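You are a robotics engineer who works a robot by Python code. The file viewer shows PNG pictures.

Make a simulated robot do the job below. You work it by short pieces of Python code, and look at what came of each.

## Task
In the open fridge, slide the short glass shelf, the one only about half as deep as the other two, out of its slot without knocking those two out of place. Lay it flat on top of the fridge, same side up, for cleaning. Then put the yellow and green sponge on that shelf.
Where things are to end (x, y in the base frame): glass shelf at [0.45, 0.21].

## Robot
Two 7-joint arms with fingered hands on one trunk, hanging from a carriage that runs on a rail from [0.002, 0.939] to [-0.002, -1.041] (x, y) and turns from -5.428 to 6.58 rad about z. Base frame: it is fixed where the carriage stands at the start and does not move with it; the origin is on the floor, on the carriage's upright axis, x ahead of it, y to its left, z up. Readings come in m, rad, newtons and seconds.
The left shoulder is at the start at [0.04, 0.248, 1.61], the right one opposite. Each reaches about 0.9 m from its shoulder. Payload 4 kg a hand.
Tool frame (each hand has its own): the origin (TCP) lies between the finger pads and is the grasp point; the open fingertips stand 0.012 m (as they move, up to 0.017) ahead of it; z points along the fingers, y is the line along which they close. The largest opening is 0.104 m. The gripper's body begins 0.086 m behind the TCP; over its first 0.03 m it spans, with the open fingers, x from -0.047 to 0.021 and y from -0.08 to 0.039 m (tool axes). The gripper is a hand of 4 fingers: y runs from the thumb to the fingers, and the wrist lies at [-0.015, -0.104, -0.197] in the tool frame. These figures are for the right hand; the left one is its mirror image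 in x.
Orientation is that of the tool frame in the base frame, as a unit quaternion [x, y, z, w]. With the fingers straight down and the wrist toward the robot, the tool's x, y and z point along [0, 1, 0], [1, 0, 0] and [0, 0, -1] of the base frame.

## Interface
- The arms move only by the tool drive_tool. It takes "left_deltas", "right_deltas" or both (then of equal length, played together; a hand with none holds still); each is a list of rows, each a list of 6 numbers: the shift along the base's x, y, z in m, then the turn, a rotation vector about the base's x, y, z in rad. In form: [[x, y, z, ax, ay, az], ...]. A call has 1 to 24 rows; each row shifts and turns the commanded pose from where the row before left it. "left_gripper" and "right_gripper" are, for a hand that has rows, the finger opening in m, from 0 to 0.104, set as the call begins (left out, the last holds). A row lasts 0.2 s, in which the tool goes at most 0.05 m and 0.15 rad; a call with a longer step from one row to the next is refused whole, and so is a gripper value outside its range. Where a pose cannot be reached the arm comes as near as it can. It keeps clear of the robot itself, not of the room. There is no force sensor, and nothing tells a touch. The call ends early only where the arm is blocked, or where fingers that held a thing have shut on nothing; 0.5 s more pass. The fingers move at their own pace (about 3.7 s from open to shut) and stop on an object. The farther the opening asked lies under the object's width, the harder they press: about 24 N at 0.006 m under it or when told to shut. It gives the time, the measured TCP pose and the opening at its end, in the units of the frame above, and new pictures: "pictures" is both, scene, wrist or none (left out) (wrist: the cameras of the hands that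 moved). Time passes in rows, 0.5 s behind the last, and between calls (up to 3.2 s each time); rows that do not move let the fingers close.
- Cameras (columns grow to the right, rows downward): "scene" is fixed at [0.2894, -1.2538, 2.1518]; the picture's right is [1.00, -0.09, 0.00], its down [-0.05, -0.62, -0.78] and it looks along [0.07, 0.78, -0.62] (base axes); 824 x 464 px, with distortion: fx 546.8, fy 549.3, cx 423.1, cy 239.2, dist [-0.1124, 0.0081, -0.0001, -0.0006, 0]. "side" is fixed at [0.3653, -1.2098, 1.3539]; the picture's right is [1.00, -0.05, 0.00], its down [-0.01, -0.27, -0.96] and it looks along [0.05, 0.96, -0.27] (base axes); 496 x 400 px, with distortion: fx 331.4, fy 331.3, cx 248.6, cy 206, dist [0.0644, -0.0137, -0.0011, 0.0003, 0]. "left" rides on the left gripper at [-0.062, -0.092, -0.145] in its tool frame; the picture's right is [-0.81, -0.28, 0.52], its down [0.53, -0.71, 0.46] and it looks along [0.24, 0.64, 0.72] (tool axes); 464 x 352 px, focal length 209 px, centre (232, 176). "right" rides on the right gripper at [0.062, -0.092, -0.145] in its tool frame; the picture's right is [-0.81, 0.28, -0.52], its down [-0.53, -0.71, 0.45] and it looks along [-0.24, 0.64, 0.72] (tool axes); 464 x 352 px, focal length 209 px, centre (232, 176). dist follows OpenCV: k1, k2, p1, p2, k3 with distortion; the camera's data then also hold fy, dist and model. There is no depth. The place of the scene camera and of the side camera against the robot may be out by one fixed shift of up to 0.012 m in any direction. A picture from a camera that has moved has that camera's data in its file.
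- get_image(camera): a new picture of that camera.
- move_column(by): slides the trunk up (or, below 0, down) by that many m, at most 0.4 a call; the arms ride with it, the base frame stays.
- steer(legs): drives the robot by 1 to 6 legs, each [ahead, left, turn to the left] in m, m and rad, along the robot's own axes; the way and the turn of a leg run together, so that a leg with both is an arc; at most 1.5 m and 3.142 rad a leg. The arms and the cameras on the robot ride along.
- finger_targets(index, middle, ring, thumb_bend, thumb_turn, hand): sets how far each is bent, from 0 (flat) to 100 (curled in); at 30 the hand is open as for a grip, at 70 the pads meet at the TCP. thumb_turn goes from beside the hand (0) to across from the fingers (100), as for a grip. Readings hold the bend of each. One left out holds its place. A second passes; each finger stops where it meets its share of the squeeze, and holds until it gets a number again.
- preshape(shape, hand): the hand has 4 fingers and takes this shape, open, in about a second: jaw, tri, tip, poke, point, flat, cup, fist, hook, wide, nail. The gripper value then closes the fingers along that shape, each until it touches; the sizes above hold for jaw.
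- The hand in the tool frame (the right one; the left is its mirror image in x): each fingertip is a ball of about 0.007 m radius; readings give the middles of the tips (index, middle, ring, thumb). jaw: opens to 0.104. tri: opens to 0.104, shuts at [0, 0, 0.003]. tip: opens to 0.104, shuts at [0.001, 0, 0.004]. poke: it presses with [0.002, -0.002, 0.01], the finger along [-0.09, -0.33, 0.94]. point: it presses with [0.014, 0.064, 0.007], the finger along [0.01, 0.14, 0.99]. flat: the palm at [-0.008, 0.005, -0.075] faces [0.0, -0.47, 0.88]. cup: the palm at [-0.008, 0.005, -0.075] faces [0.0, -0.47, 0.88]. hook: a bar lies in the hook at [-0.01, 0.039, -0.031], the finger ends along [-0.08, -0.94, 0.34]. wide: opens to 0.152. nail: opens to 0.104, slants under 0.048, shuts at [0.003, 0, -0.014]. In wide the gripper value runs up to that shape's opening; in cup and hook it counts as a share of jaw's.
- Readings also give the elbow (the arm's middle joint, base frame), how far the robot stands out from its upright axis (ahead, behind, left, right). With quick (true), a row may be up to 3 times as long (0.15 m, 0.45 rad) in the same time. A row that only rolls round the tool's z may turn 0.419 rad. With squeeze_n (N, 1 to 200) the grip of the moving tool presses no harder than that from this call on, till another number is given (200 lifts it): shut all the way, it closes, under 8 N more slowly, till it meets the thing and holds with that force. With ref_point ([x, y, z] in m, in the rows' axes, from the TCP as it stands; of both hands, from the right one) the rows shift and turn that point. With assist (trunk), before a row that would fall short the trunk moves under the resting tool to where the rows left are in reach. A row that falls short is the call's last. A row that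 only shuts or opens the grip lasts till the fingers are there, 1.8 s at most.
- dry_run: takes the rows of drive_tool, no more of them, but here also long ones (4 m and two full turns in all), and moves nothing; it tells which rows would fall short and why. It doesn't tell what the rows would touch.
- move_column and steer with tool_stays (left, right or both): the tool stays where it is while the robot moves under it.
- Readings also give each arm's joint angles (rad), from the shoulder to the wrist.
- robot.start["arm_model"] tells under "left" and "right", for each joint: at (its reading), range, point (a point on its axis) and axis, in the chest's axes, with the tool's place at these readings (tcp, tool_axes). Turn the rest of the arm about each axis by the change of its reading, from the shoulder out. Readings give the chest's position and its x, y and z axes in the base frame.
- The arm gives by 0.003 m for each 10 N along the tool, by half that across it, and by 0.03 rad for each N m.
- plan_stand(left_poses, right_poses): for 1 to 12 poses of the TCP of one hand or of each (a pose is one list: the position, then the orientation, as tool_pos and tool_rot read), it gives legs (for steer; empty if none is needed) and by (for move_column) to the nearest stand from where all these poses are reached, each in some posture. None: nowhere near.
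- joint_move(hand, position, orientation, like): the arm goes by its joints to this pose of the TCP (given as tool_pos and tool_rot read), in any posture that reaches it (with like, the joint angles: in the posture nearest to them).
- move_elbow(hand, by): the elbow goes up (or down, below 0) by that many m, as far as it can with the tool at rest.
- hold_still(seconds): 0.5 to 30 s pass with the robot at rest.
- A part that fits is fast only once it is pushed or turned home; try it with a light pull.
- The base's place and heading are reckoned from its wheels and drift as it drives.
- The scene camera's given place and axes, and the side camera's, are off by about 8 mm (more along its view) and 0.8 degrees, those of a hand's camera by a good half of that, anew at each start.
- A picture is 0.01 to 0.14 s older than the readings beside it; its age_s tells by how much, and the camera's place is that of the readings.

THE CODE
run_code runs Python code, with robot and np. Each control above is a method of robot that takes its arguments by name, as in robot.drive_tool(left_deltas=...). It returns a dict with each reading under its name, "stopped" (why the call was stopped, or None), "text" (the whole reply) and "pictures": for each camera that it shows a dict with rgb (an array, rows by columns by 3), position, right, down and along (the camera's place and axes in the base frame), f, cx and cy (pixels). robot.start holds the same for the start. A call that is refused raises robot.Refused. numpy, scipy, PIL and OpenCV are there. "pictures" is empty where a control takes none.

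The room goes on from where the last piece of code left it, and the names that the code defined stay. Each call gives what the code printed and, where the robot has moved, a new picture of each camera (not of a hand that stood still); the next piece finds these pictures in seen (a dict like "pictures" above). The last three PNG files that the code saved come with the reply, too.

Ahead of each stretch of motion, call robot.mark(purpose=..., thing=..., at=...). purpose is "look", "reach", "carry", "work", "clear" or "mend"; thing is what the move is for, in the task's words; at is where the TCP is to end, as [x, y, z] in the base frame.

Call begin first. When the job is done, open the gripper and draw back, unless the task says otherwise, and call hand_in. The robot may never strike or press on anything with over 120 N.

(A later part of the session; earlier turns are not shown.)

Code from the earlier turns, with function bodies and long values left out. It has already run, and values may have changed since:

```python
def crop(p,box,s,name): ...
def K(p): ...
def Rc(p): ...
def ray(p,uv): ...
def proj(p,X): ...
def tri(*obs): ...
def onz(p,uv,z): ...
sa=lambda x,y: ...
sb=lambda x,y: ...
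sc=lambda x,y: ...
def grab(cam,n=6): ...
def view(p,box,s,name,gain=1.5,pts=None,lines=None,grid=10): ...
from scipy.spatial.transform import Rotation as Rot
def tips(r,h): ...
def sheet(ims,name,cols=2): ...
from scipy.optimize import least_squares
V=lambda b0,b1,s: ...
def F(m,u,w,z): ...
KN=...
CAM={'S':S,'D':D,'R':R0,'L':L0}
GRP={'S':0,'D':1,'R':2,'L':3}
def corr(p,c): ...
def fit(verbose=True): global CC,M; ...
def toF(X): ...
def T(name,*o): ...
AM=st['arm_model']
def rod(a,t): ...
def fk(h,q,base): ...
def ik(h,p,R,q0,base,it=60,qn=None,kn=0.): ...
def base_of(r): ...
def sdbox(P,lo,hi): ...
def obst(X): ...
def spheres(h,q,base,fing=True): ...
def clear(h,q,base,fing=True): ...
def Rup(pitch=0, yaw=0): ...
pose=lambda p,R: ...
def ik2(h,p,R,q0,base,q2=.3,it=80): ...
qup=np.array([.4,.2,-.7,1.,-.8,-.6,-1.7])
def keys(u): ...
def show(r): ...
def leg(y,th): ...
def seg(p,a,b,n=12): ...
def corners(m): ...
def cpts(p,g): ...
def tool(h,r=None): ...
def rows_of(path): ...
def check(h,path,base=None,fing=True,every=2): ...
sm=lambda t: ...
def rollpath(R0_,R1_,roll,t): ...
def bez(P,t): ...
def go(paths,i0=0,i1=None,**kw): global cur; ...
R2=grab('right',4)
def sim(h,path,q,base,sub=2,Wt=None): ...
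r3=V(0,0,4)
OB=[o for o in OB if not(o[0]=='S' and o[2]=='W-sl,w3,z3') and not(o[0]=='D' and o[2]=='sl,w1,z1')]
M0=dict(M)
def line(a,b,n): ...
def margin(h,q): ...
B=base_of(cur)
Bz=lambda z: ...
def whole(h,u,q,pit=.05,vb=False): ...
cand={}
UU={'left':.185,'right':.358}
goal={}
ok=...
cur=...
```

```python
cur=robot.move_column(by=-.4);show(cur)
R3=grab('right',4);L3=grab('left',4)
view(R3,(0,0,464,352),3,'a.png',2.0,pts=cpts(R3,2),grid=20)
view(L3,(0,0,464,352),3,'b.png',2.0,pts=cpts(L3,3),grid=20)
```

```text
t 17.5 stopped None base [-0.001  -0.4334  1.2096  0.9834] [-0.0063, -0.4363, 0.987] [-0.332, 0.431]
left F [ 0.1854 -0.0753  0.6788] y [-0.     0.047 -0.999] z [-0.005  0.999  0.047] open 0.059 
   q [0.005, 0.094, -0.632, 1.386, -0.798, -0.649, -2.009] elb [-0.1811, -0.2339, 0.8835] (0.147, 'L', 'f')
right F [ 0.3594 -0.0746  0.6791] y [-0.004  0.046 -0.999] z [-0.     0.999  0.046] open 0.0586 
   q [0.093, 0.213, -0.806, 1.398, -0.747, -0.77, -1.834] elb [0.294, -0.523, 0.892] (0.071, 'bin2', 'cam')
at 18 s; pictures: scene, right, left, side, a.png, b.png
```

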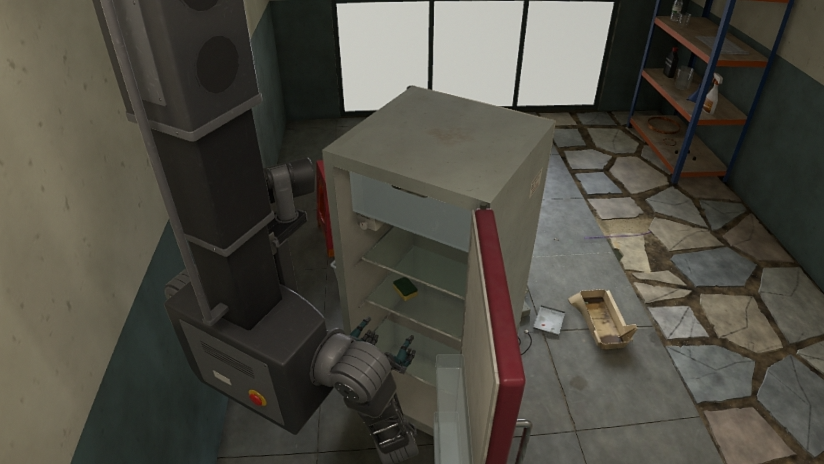

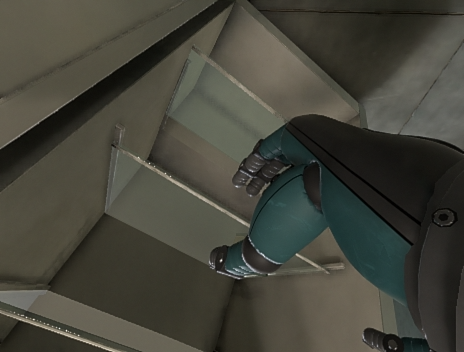

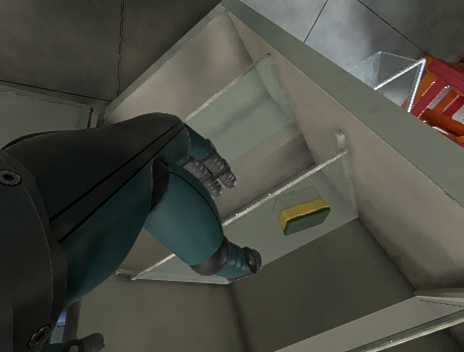

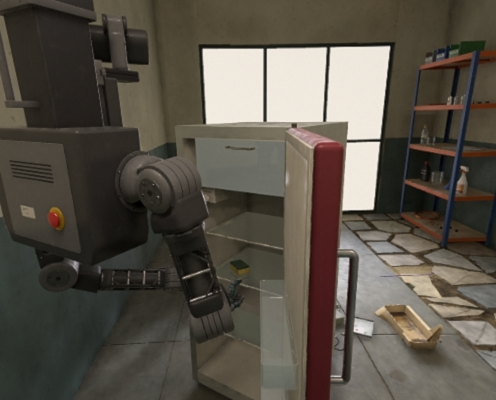

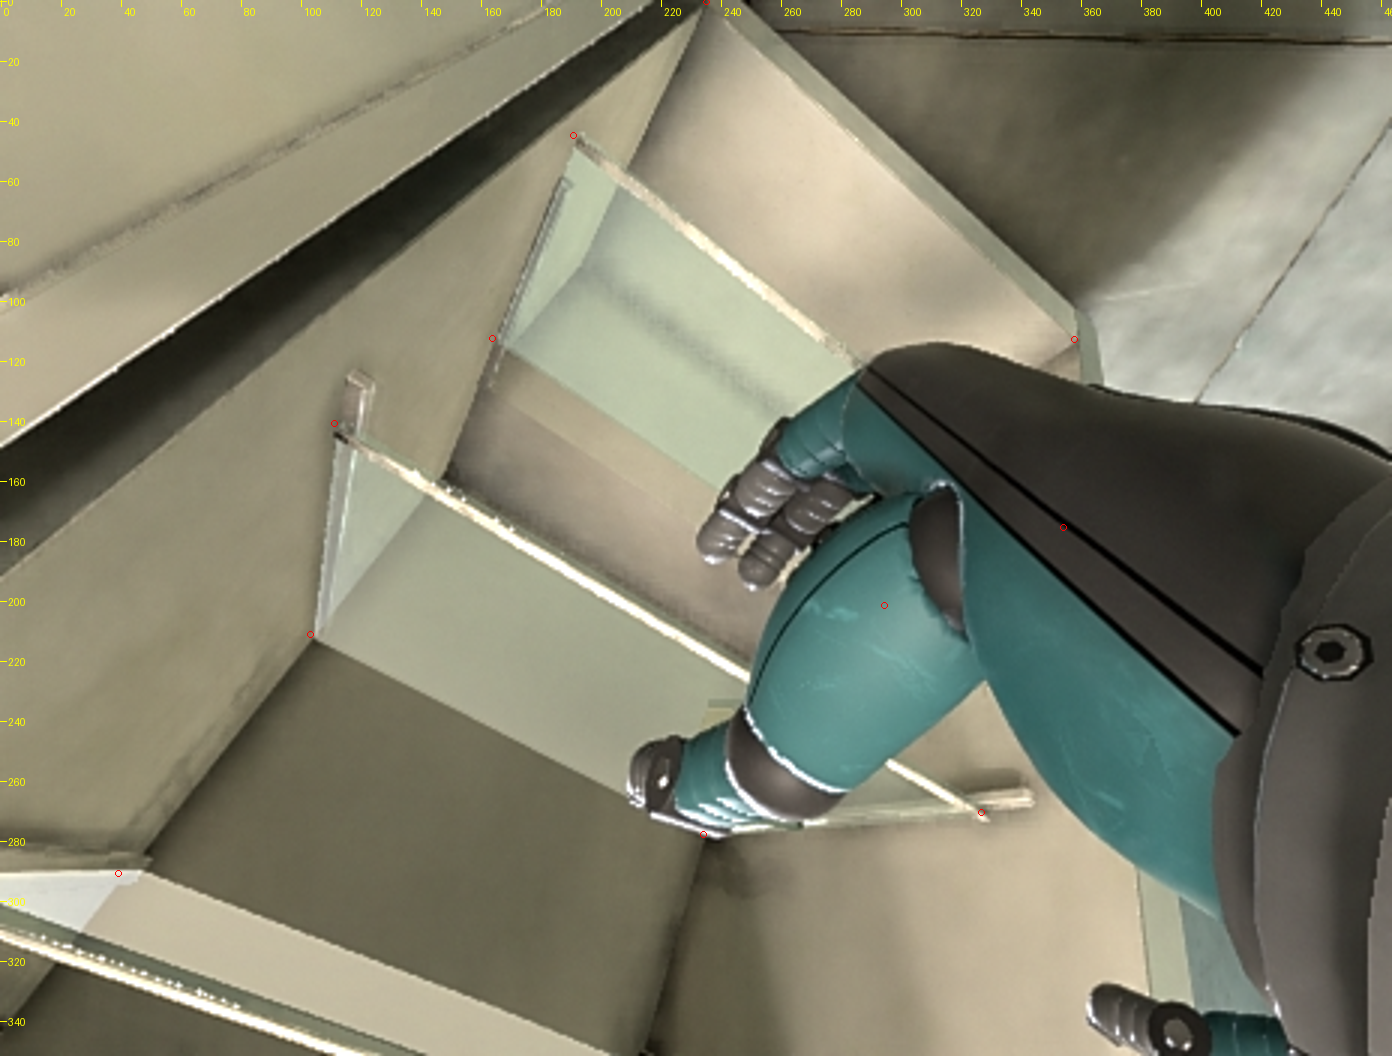

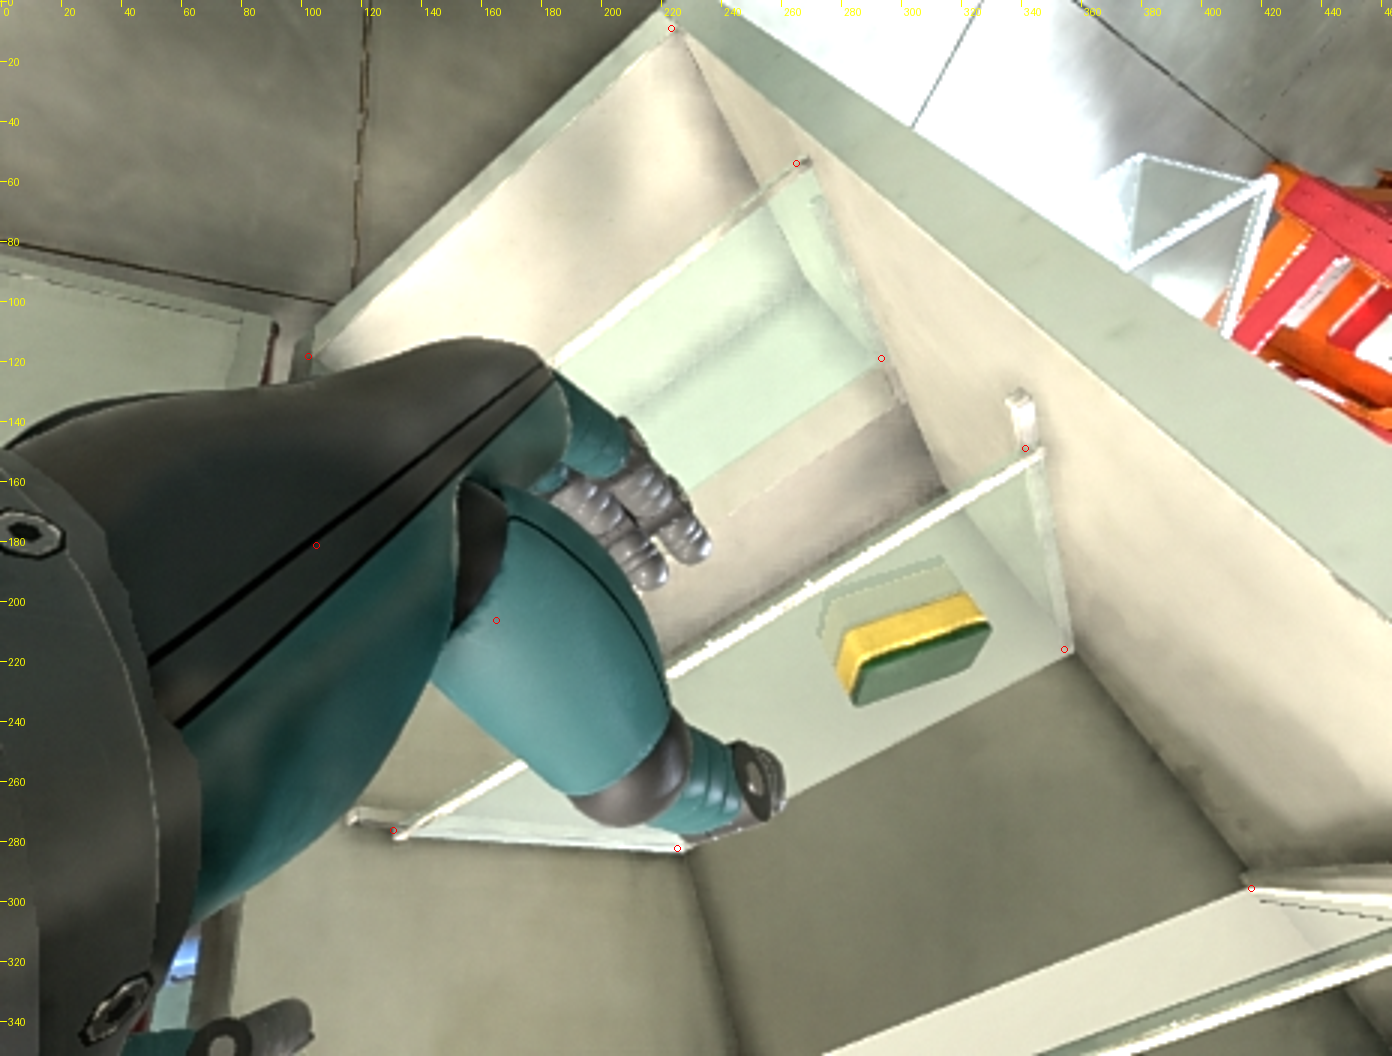

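```python
v3=V(0,0,3);CAM.update(R3=R3,L3=L3);GRP.update(R3=2,L3=3)
OB+=[('R3',v3(578,137),'W-sl,w3,z3',None,.8),('R3',v3(800,318),'.3,w3,z3',0,.7),('R3',v3(497,341),'W-sl,b3,z3',None,1),('R3',v3(335,430),'W-sl,w2,z2',None,.8),('R3',v3(988,818),'sl,w2,z2',None,.8),('R3',v3(315,639),'W-sl,b2,z2',None,.8),('R3',v3(200,1003),'.4,w1,z1',0,1.5),('R3',v3(0,576),'W-t,0,.6',2,1),
('L3',v3(808,160),'sl,w3,z3',None,.8),('L3',v3(600,326),'.3,w3,z3',0,.7),('L3',v3(888,358),'sl,b3,z3',None,1),('L3',v3(1043,451),'sl,w2,z2',None,.8),('L3',v3(396,836),'W-sl,w2,z2',None,.8),('L3',v3(1072,652),'sl,b2,z2',None,.8),('L3',v3(1250,1005),'.2,w1,z1',0,1.5),('L3',v3(1390,622),'t,0,.7',2,1)]
cur=robot.move_column(by=-.324);show(cur)
R4=grab('right',4);L4=grab('left',4)
view(R4,(0,0,464,352),3,'a.png',1.6,pts=cpts(R4,2),grid=20)
view(L4,(0,0,464,352),3,'b.png',1.6,pts=cpts(L4,3),grid=20)
```

```text
t 22.0 stopped None base [-0.0012 -0.4334  0.884   0.9834] [-0.0063, -0.4363, 0.987] [-0.008, 0.755]
left F [ 0.1867 -0.0755  0.355 ] y [-0.     0.047 -0.999] z [-0.002  0.999  0.047] open 0.059 
   q [0.005, 0.094, -0.632, 1.386, -0.798, -0.651, -2.011] elb [-0.1815, -0.2337, 0.5608] (0.146, 'L', 'f')
right F [ 0.3577 -0.0763  0.3546] y [-0.004  0.046 -0.999] z [-0.     0.999  0.046] open 0.0586 
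   q [0.093, 0.211, -0.806, 1.398, -0.749, -0.77, -1.834] elb [0.2947, -0.5239, 0.5644] (0.072, 'bin1', 'cam')
at 22 s; pictures: scene, right, left, side, a.png, b.png
```

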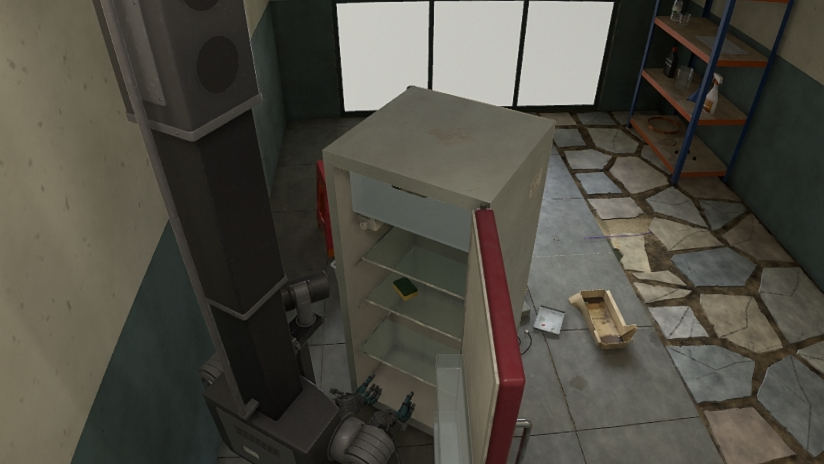

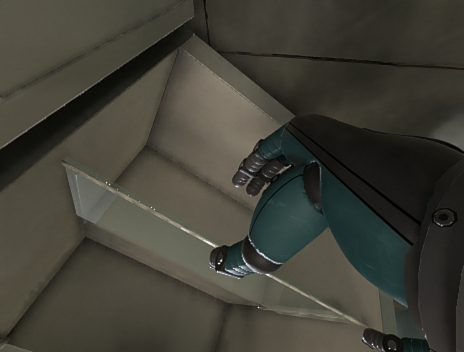

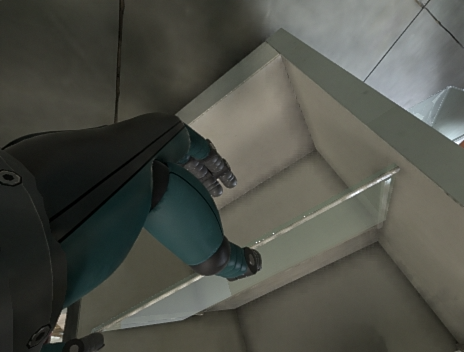

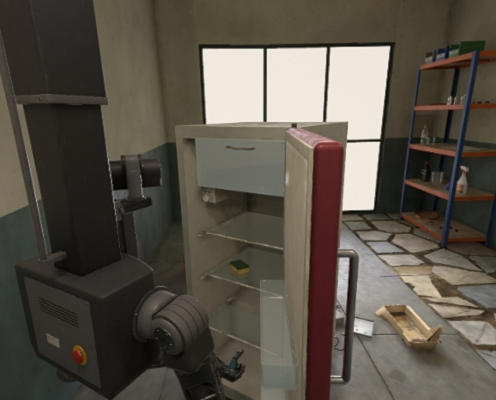

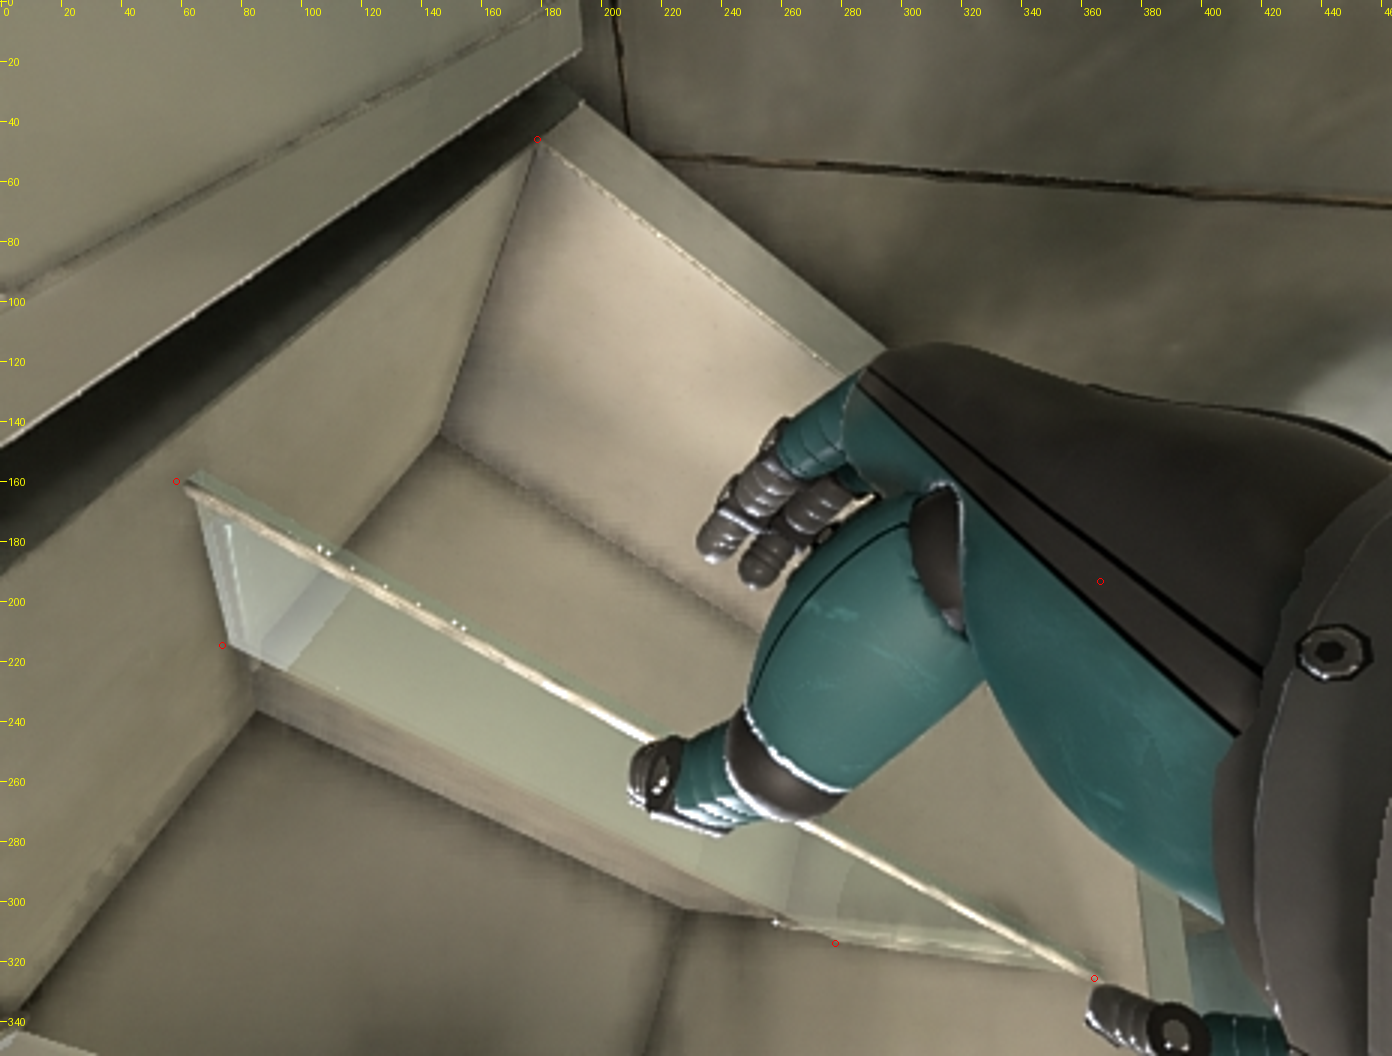

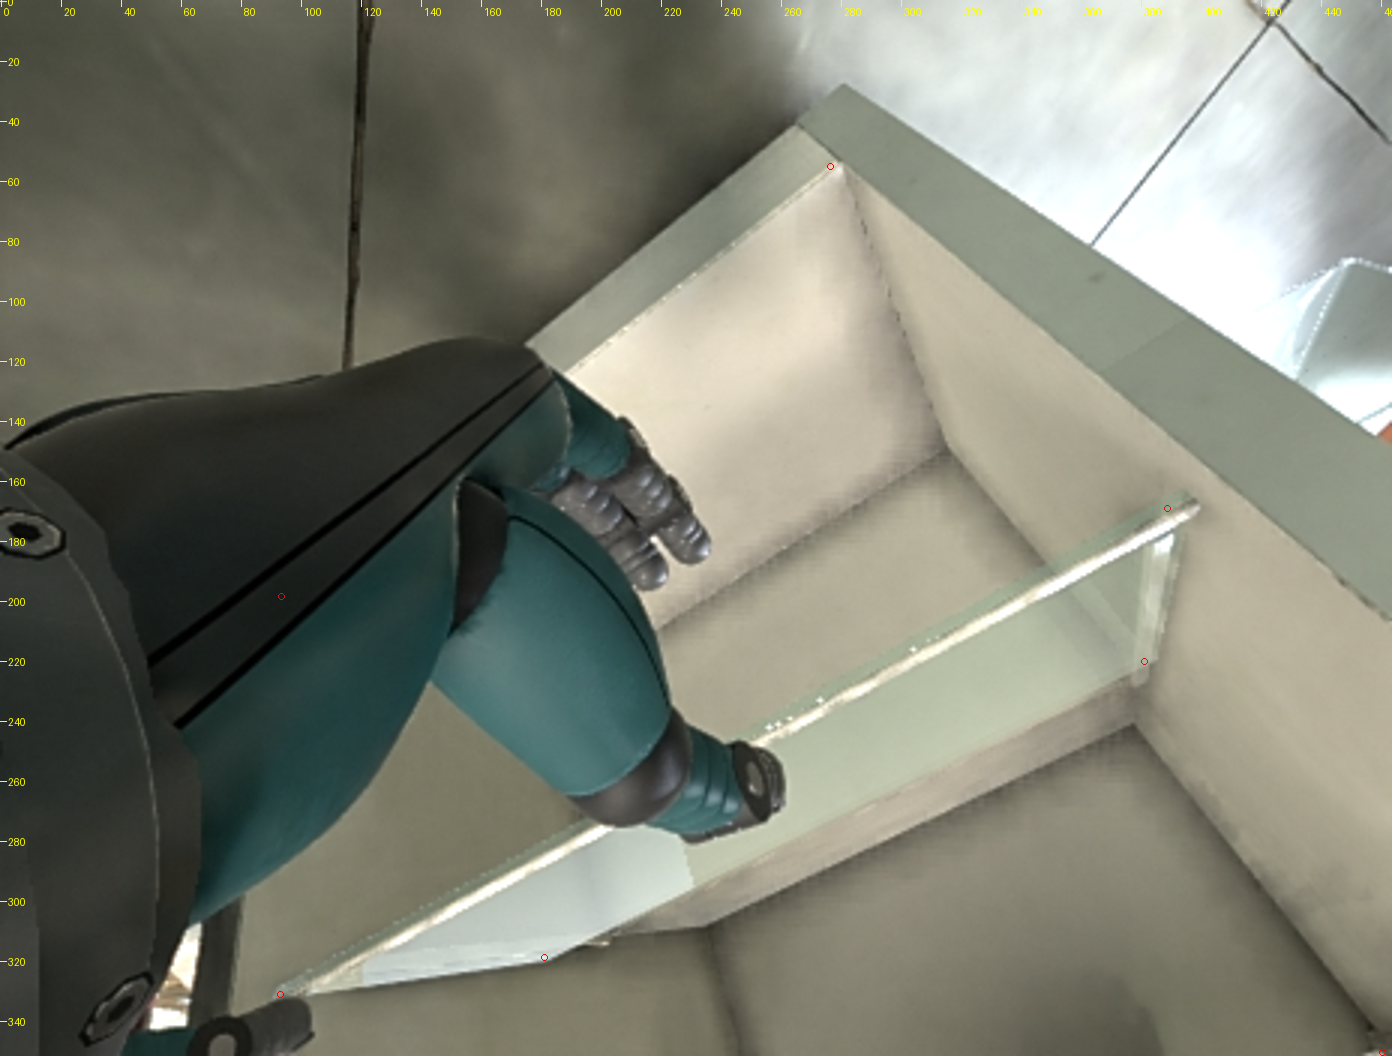

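```python
CAM.update(R4=R4,L4=L4);GRP.update(R4=2,L4=3)
OB+=[('R4',v3(186,485),'W-sl,w3,z3',None,.8),('R4',v3(620,724),'.4,w3,z3',0,.6),('R4',v3(960,908),'.15,w3,z3',0,.6),('R4',v3(230,643),'W-sl,b3,z3',None,.8),('R4',v3(690,872),'.2,b3,z3',0,.7),('R4',v3(538,143),'W-t,0,zf',None,.8),('R4',v3(0,574),'W-t,0,.35',2,1),
('L4',v3(1197,507),'sl,w3,z3',None,.8),('L4',v3(830,702),'.2,w3,z3',0,.6),('L4',v3(480,898),'.4,w3,z3',0,.6),('L4',v3(1156,661),'sl,b3,z3',None,.8),('L4',v3(548,961),'W-sl,b3,z3',None,.9),('L4',v3(840,163),'t,0,zf',None,.8),('L4',v3(843,84),'0,0,zb',None,1)]
def projf(p,X):
    c=Rc(p)@(X-p['position']);x,y=c[:2]/c[2];d=p.get('dist')
    if d is not None:
        r2=x*x+y*y;k=1+d[0]*r2+d[1]*r2*r2;x,y=x*k+2*d[2]*x*y+d[3]*(r2+2*x*x),y*k+d[2]*(r2+2*y*y)+2*d[3]*x*y
    return np.array([p['f']*x+p['cx'],p.get('fy',p['f'])*y+p['cy']])
def corr(p,c):
    q=dict(p);R=Rc(p);R2=Rot.from_rotvec(c[3:6]).as_matrix()@R
    q['position']=np.array(p['position'])+R.T@c[:3];q['right'],q['down'],q['along']=R2
    if len(c)>6:
        q['f']=p['f']*(1+c[6]);q['fy']=p.get('fy',p['f'])*(1+c[6])
    return q
def fit():
    global M,CC,CV
    keys=list(M0);hv=[k for k in CAM if GRP[k]>1];n=len(keys)
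    def cams(x):
        cc=x[n:n+28].reshape(4,7);pv=dict(zip(hv,x[n+28:].reshape(-1,6)))
        return cc,pv,{k:corr(p,cc[GRP[k]]+np.r_[pv.get(k,np.zeros(6)),0]) for k,p in CAM.items()}
    code=[compile(o[2],'e','eval') for o in OB]
    def res(x,det=False):
        m=dict(zip(keys,x));cc,pv,C=cams(x);r=[];dd=[]
        for (c,uv,e,ax,sg),co in zip(OB,code):
            f=np.array(eval(co,{'np':np},m),float);a=projf(C[c],F(m,*f))
            if ax is None: q=list((a-uv)/sg)
            else:
                g=f.copy();g[ax]+=.02;b=projf(C[c],F(m,*g));t=(b-a)/np.linalg.norm(b-a);q=[(t[0]*(uv[1]-a[1])-t[1]*(uv[0]-a[0]))/sg]
            r+=q;dd.append((c,e,q))
        for c,uv,X,sg in KN:
            q=list((projf(C[c] if GRP[c]<2 else corr(CAM[c],cc[GRP[c]]),X)-uv)/sg);r+=q;dd.append((c,'kn',q))
        for i in range(4):
            sp,sr=(.009,.012) if i<2 else (.003,.006)
            r+=list(cc[i,:3]/sp)+list(cc[i,3:6]/sr)+[cc[i,6]/.005]
        for k in hv: r+=list(pv[k][:3]/(.001 if len(k)>1 else .002))+list(pv[k][3:]/.0025)
        return dd if det else np.array(r)
    o=least_squares(res,np.r_[[M0[k] for k in keys],np.zeros(28+6*len(hv))],loss='soft_l1',x_scale=.01,max_nfev=15)
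    sd=np.sqrt(np.diag(np.linalg.pinv(o.jac.T@o.jac)))
    M=dict(zip(keys,o.x));CC,pv,CV=cams(o.x)
    print(' '.join(f'{k}={M[k]:.4f}({s*1000:.1f})' for k,s in zip(keys,sd)));print(CC.round(4),o.cost)
    for d in res(o.x,True):
        if np.abs(d[2]).max()>1.5: print(d[0],d[1],np.round(d[2],1))
M0=dict(M);fit();U=F(M,1,0,0)-F(M,0,0,0);Wd=F(M,0,1,0)-F(M,0,0,0)
sheet([view(R4,(50,145,130,230),8,None,1.8),view(L4,(335,150,415,235),8,None,1.4)],'a.png')
```

```text
ox=0.1219(1.2) oy=0.2340(1.7) yaw=-0.6053(2.2) W=0.5609(2.1) Dp=0.5574(4.4) H=1.2995(1.3) t=0.0356(1.1) tt=0.0449(1.5) zf=0.0912(3.5) zb=0.0236(4.1) z1=0.8062(1.5) z2=0.5856(1.8) z3=0.3500(1.9) w1=0.0964(1.4) w2=0.0970(1.5) w3=0.0250(1.5) b1=0.4822(5.4) b2=0.4856(3.2) b3=0.2320(1.9) sl=0.0385(1.2) zz=1.0323(2.5) wz=0.0745(3.2)
[[-0.0029  0.0064 -0.      0.0121 -0.0111  0.0027 -0.0007]
 [-0.0035  0.0053 -0.0011  0.0015  0.0053 -0.0147 -0.0002]
 [-0.0005  0.002   0.0014  0.0071  0.0073  0.0029  0.0009]
 [-0.002   0.0024  0.0061 -0.002  -0.0037 -0.0038 -0.002 ]] 41.35555774940738
D .4,0,zf [-2.6]
R .1,0,zf [1.6]
R2 sl,b3,z3 [-0.  -1.6]
L4 sl,w3,z3 [-3.  -0.2]
at 22 s; pictures: a.png
```

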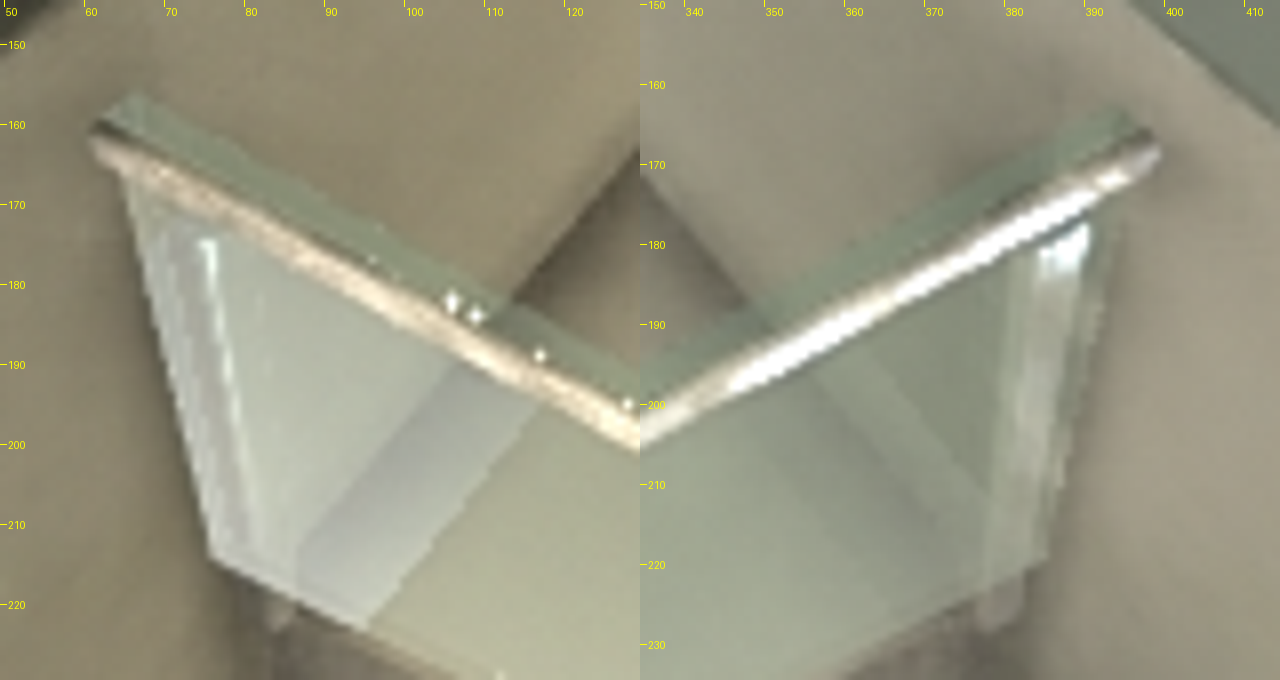

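```python
def onplane(p,uv,X0,n):
    o,v=ray(p,uv);return o+v*((X0-o)@n)/(v@n)
pl,Rl=tool('left');pr,Rr=tool('right')
for uv in[v3(1112,1008),v3(1178,1032)]: print(Rl.T@(onplane(CV['R4'],uv,pl,Rl[:,0])-pl))
for uv in[v3(680,790),v3(790,765),v3(890,620),v3(950,560)]: print(Rr.T@(onplane(CV['R4'],uv,pr,Rr[:,0])-pr))
def ease(a,b,n):
    rv=Rot.from_matrix(b[1]@a[1].T).as_rotvec()
    return [(a[0]*(1-t)+b[0]*t,Rot.from_rotvec(rv*t).as_matrix()@a[1]) for t in sm(np.linspace(0,1,n+1))]
paths={h:ease(tool(h),(F(M,UU[h],.077,.347),Rup(.07)),10) for h in UU}
def check(paths,fing=False,vb=False):
    b=base_of(cur)
    for h,pa in paths.items():
        Q=sim(h,pa,cur[h+'_joint angles'],b);rw=np.array(rows_of(pa))
        print(h,len(rw),'step',np.linalg.norm(rw[:,:3],axis=1).max().round(3),np.linalg.norm(rw[:,3:],axis=1).max().round(3),min(clear(h,q,b,fing) for q in Q),'margin',min(margin(h,q) for q in Q),Q[-1].round(2))
        if vb:
            for q,p in zip(Q,pa): print('   ',toF(p[0]).round(3),q.round(2),clear(h,q,b,fing))
check(paths)
go(paths)
R5=grab('right',4);L5=grab('left',4)
view(R5,(0,0,464,352),3,'a.png',1.6,pts=cpts(R5,2),grid=20)
view(L5,(0,0,464,352),3,'b.png',1.6,pts=cpts(L5,3),grid=20)
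```

```text
[-0.     -0.0361  0.0016]
[-0.     -0.0401 -0.0169]
[-0.     -0.044  -0.0112]
[ 0.     -0.0453 -0.0513]
[-0.     -0.0227 -0.0724]
[ 0.     -0.0157 -0.0851]
left 10 step 0.023 0.003 (0.086, 'L', 'cam') margin 0.3 [ 0.5  -0.1  -0.57  0.64 -0.93 -0.41 -1.79]
right 10 step 0.023 0.004 (0.04, 'bin1', 'cam') margin 0.37 [ 0.53 -0.03 -0.76  0.68 -0.8  -0.49 -1.69]
t 25.2 stopped None base [-0.0012 -0.4334  0.8843  0.9834] [-0.0063, -0.4363, 0.987] [-0.008, 0.755]
left F [0.1839 0.0769 0.3477] y [ 0.001  0.07  -0.998] z [0.002 0.998 0.07 ] open 0.059 
   q [0.559, -0.051, -0.778, 0.606, -0.841, -0.44, -1.648] elb [-0.0486, -0.128, 0.6241] (0.084, 'L', 'cam')
right F [0.3592 0.0775 0.3459] y [ 0.001  0.07  -0.998] z [0.002 0.998 0.07 ] open 0.0586 
   q [0.543, -0.04, -0.773, 0.639, -0.834, -0.483, -1.642] elb [0.2989, -0.3649, 0.6221] (0.069, 'bin1', 'cam')
at 25 s; pictures: scene, right, left, side, a.png, b.png
```

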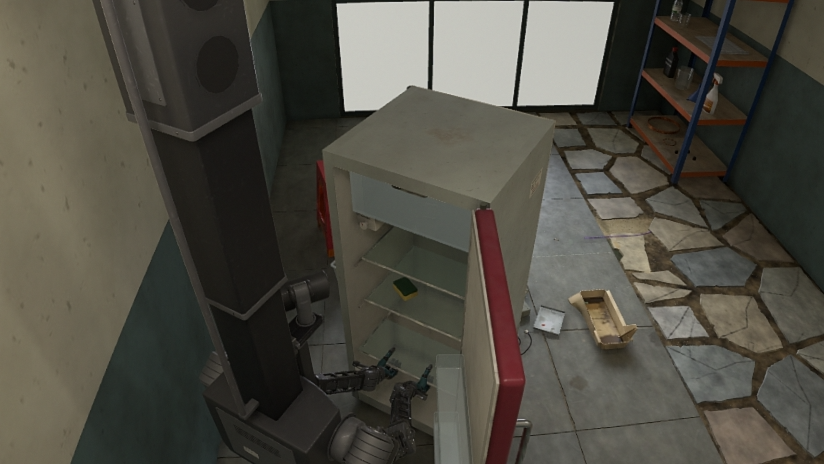

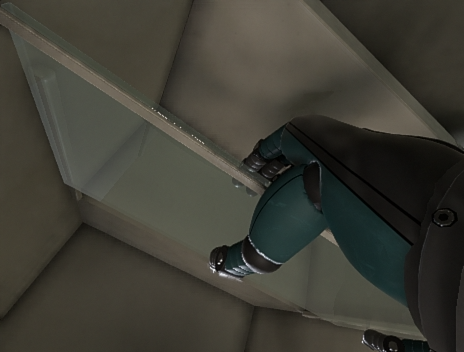

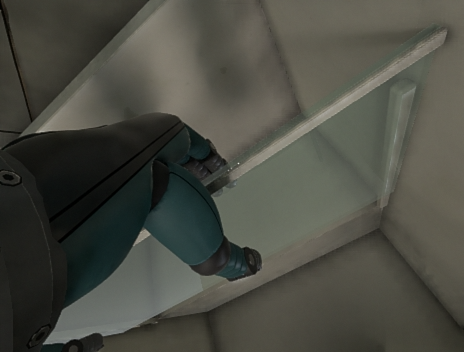

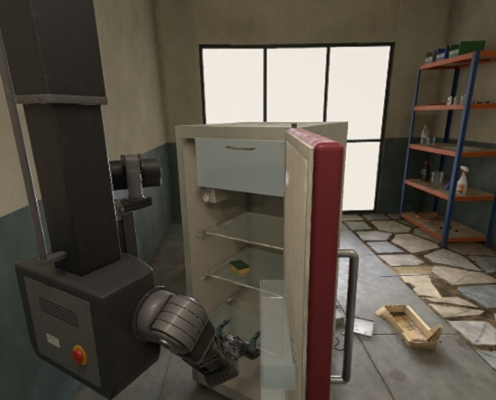

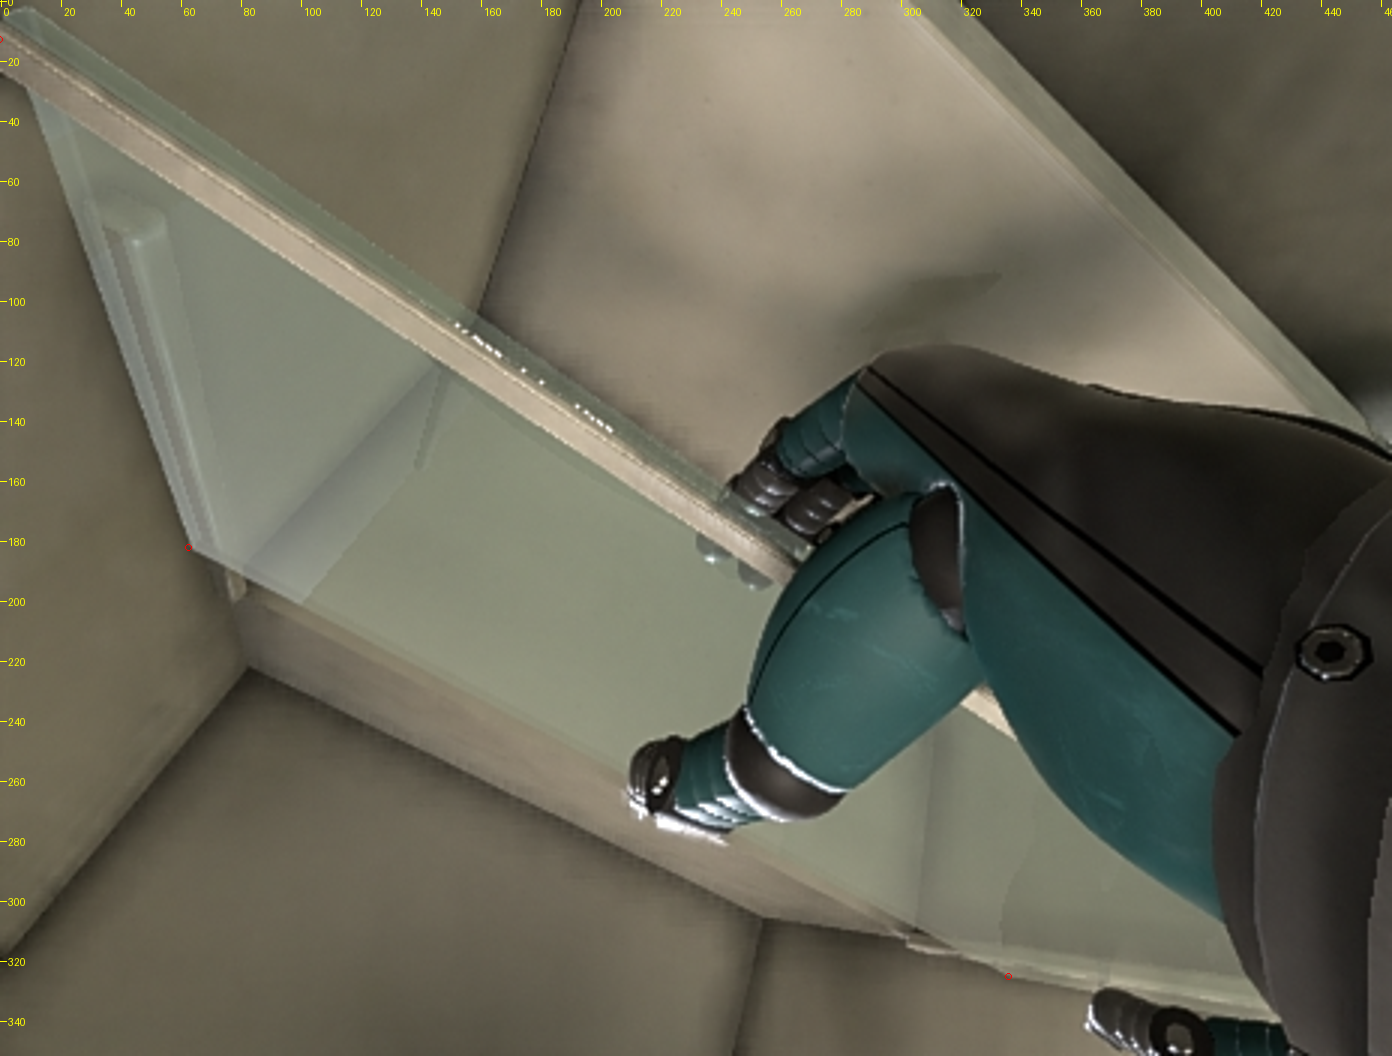

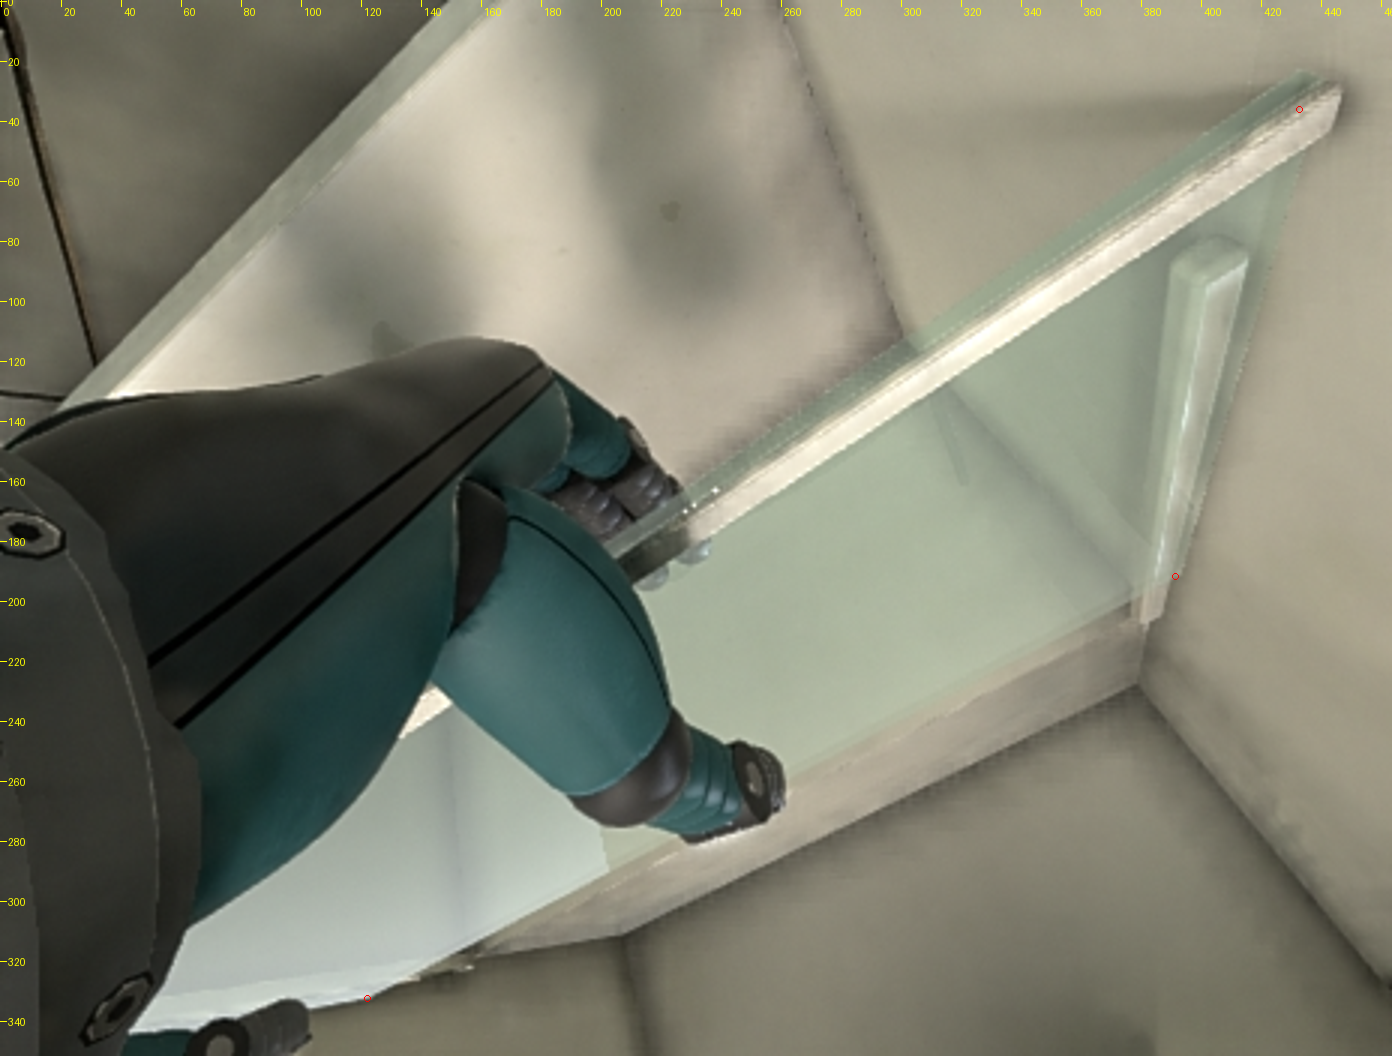

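```python
z6=[[0.]*6]
cur=robot.drive_tool(left_deltas=z6*4,right_deltas=z6*4,left_gripper=0,right_gripper=0);show(cur)
print(cur['text'])
R6=grab('right',4);L6=grab('left',4)
view(R6,(0,0,464,352),3,'a.png',1.6,pts=cpts(R6,2),grid=20)
view(L6,(0,0,464,352),3,'b.png',1.6,pts=cpts(L6,3),grid=20)
```

```text
t 29.0 stopped None base [-0.0007 -0.4332  0.8859  0.9834] [-0.0063, -0.4363, 0.987] [-0.008, 0.755]
left F [0.1832 0.077  0.3482] y [-0.001  0.071 -0.998] z [-0.002  0.998  0.071] open 0.0 
   q [0.562, -0.052, -0.777, 0.604, -0.833, -0.443, -1.656] elb [-0.0461, -0.1253, 0.6238] (0.083, 'L', 'cam')
right F [0.358  0.0788 0.346 ] y [ 0.006  0.067 -0.998] z [0.004 0.998 0.067] open 0.0 
   q [0.552, -0.045, -0.773, 0.625, -0.829, -0.483, -1.648] elb [0.3021, -0.3631, 0.624] (0.071, 'bin1', 'cam')
time: 29.0
left_tool_pos: [0.3164, 0.1931, 0.3482]
left_tool_rot: [-0.651, 0.203, -0.217, 0.699]
left_gripper_width: 0.0
left_shape: jaw
left_bend: [70.0, 70.0, 71.0, 69.0, 100.0]
left_fingertips: [[-0.0086, 0.0044, 0.0046], [0.0132, 0.0047, 0.0042], [0.0275, 0.005, 0.0002], [-0.0013, -0.0093, 0.0024]]
left_joint angles: [0.562, -0.052, -0.777, 0.604, -0.833, -0.443, -1.656]
left_elbow: [-0.0461, -0.1253, 0.6238]
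right_tool_pos: [0.4611, 0.0951, 0.346]
right_tool_rot: [-0.652, 0.203, -0.221, 0.696]
right_gripper_width: 0.0
right_shape: jaw
right_bend: [68.0, 71.0, 71.0, 68.0, 100.0]
right_fingertips: [[0.0059, 0.0032, 0.005], [-0.0109, 0.0048, 0.0036], [-0.0278, 0.0044, -0.0005], [-0.0006, -0.01, 0.0026]]
right_joint angles: [0.552, -0.045, -0.773, 0.625, -0.829, -0.483, -1.648]
right_elbow: [0.3021, -0.3631, 0.624]
left joints allow a turn about the tool's z of: [0.175, -1.047]
right joints allow a turn about the tool's z of: [1.047, -0.175]
trunk travel left (down, up): [-0.008, 0.755]
robot x, y, heading: [-0.0063, -0.4363, 0.987]
stands out: [0.714, 0.094, 0.315, 0.315]
chest position: [-0.0007, -0.4332, 0.8859]
chest axes: [[0.5542, 0.8324, -0.0005], [-0.8324, 0.5542, 0.0], [0.0003, 0.0004, 1.0]]
at 29 s; pictures: scene, right, left, side, a.png, b.png
```

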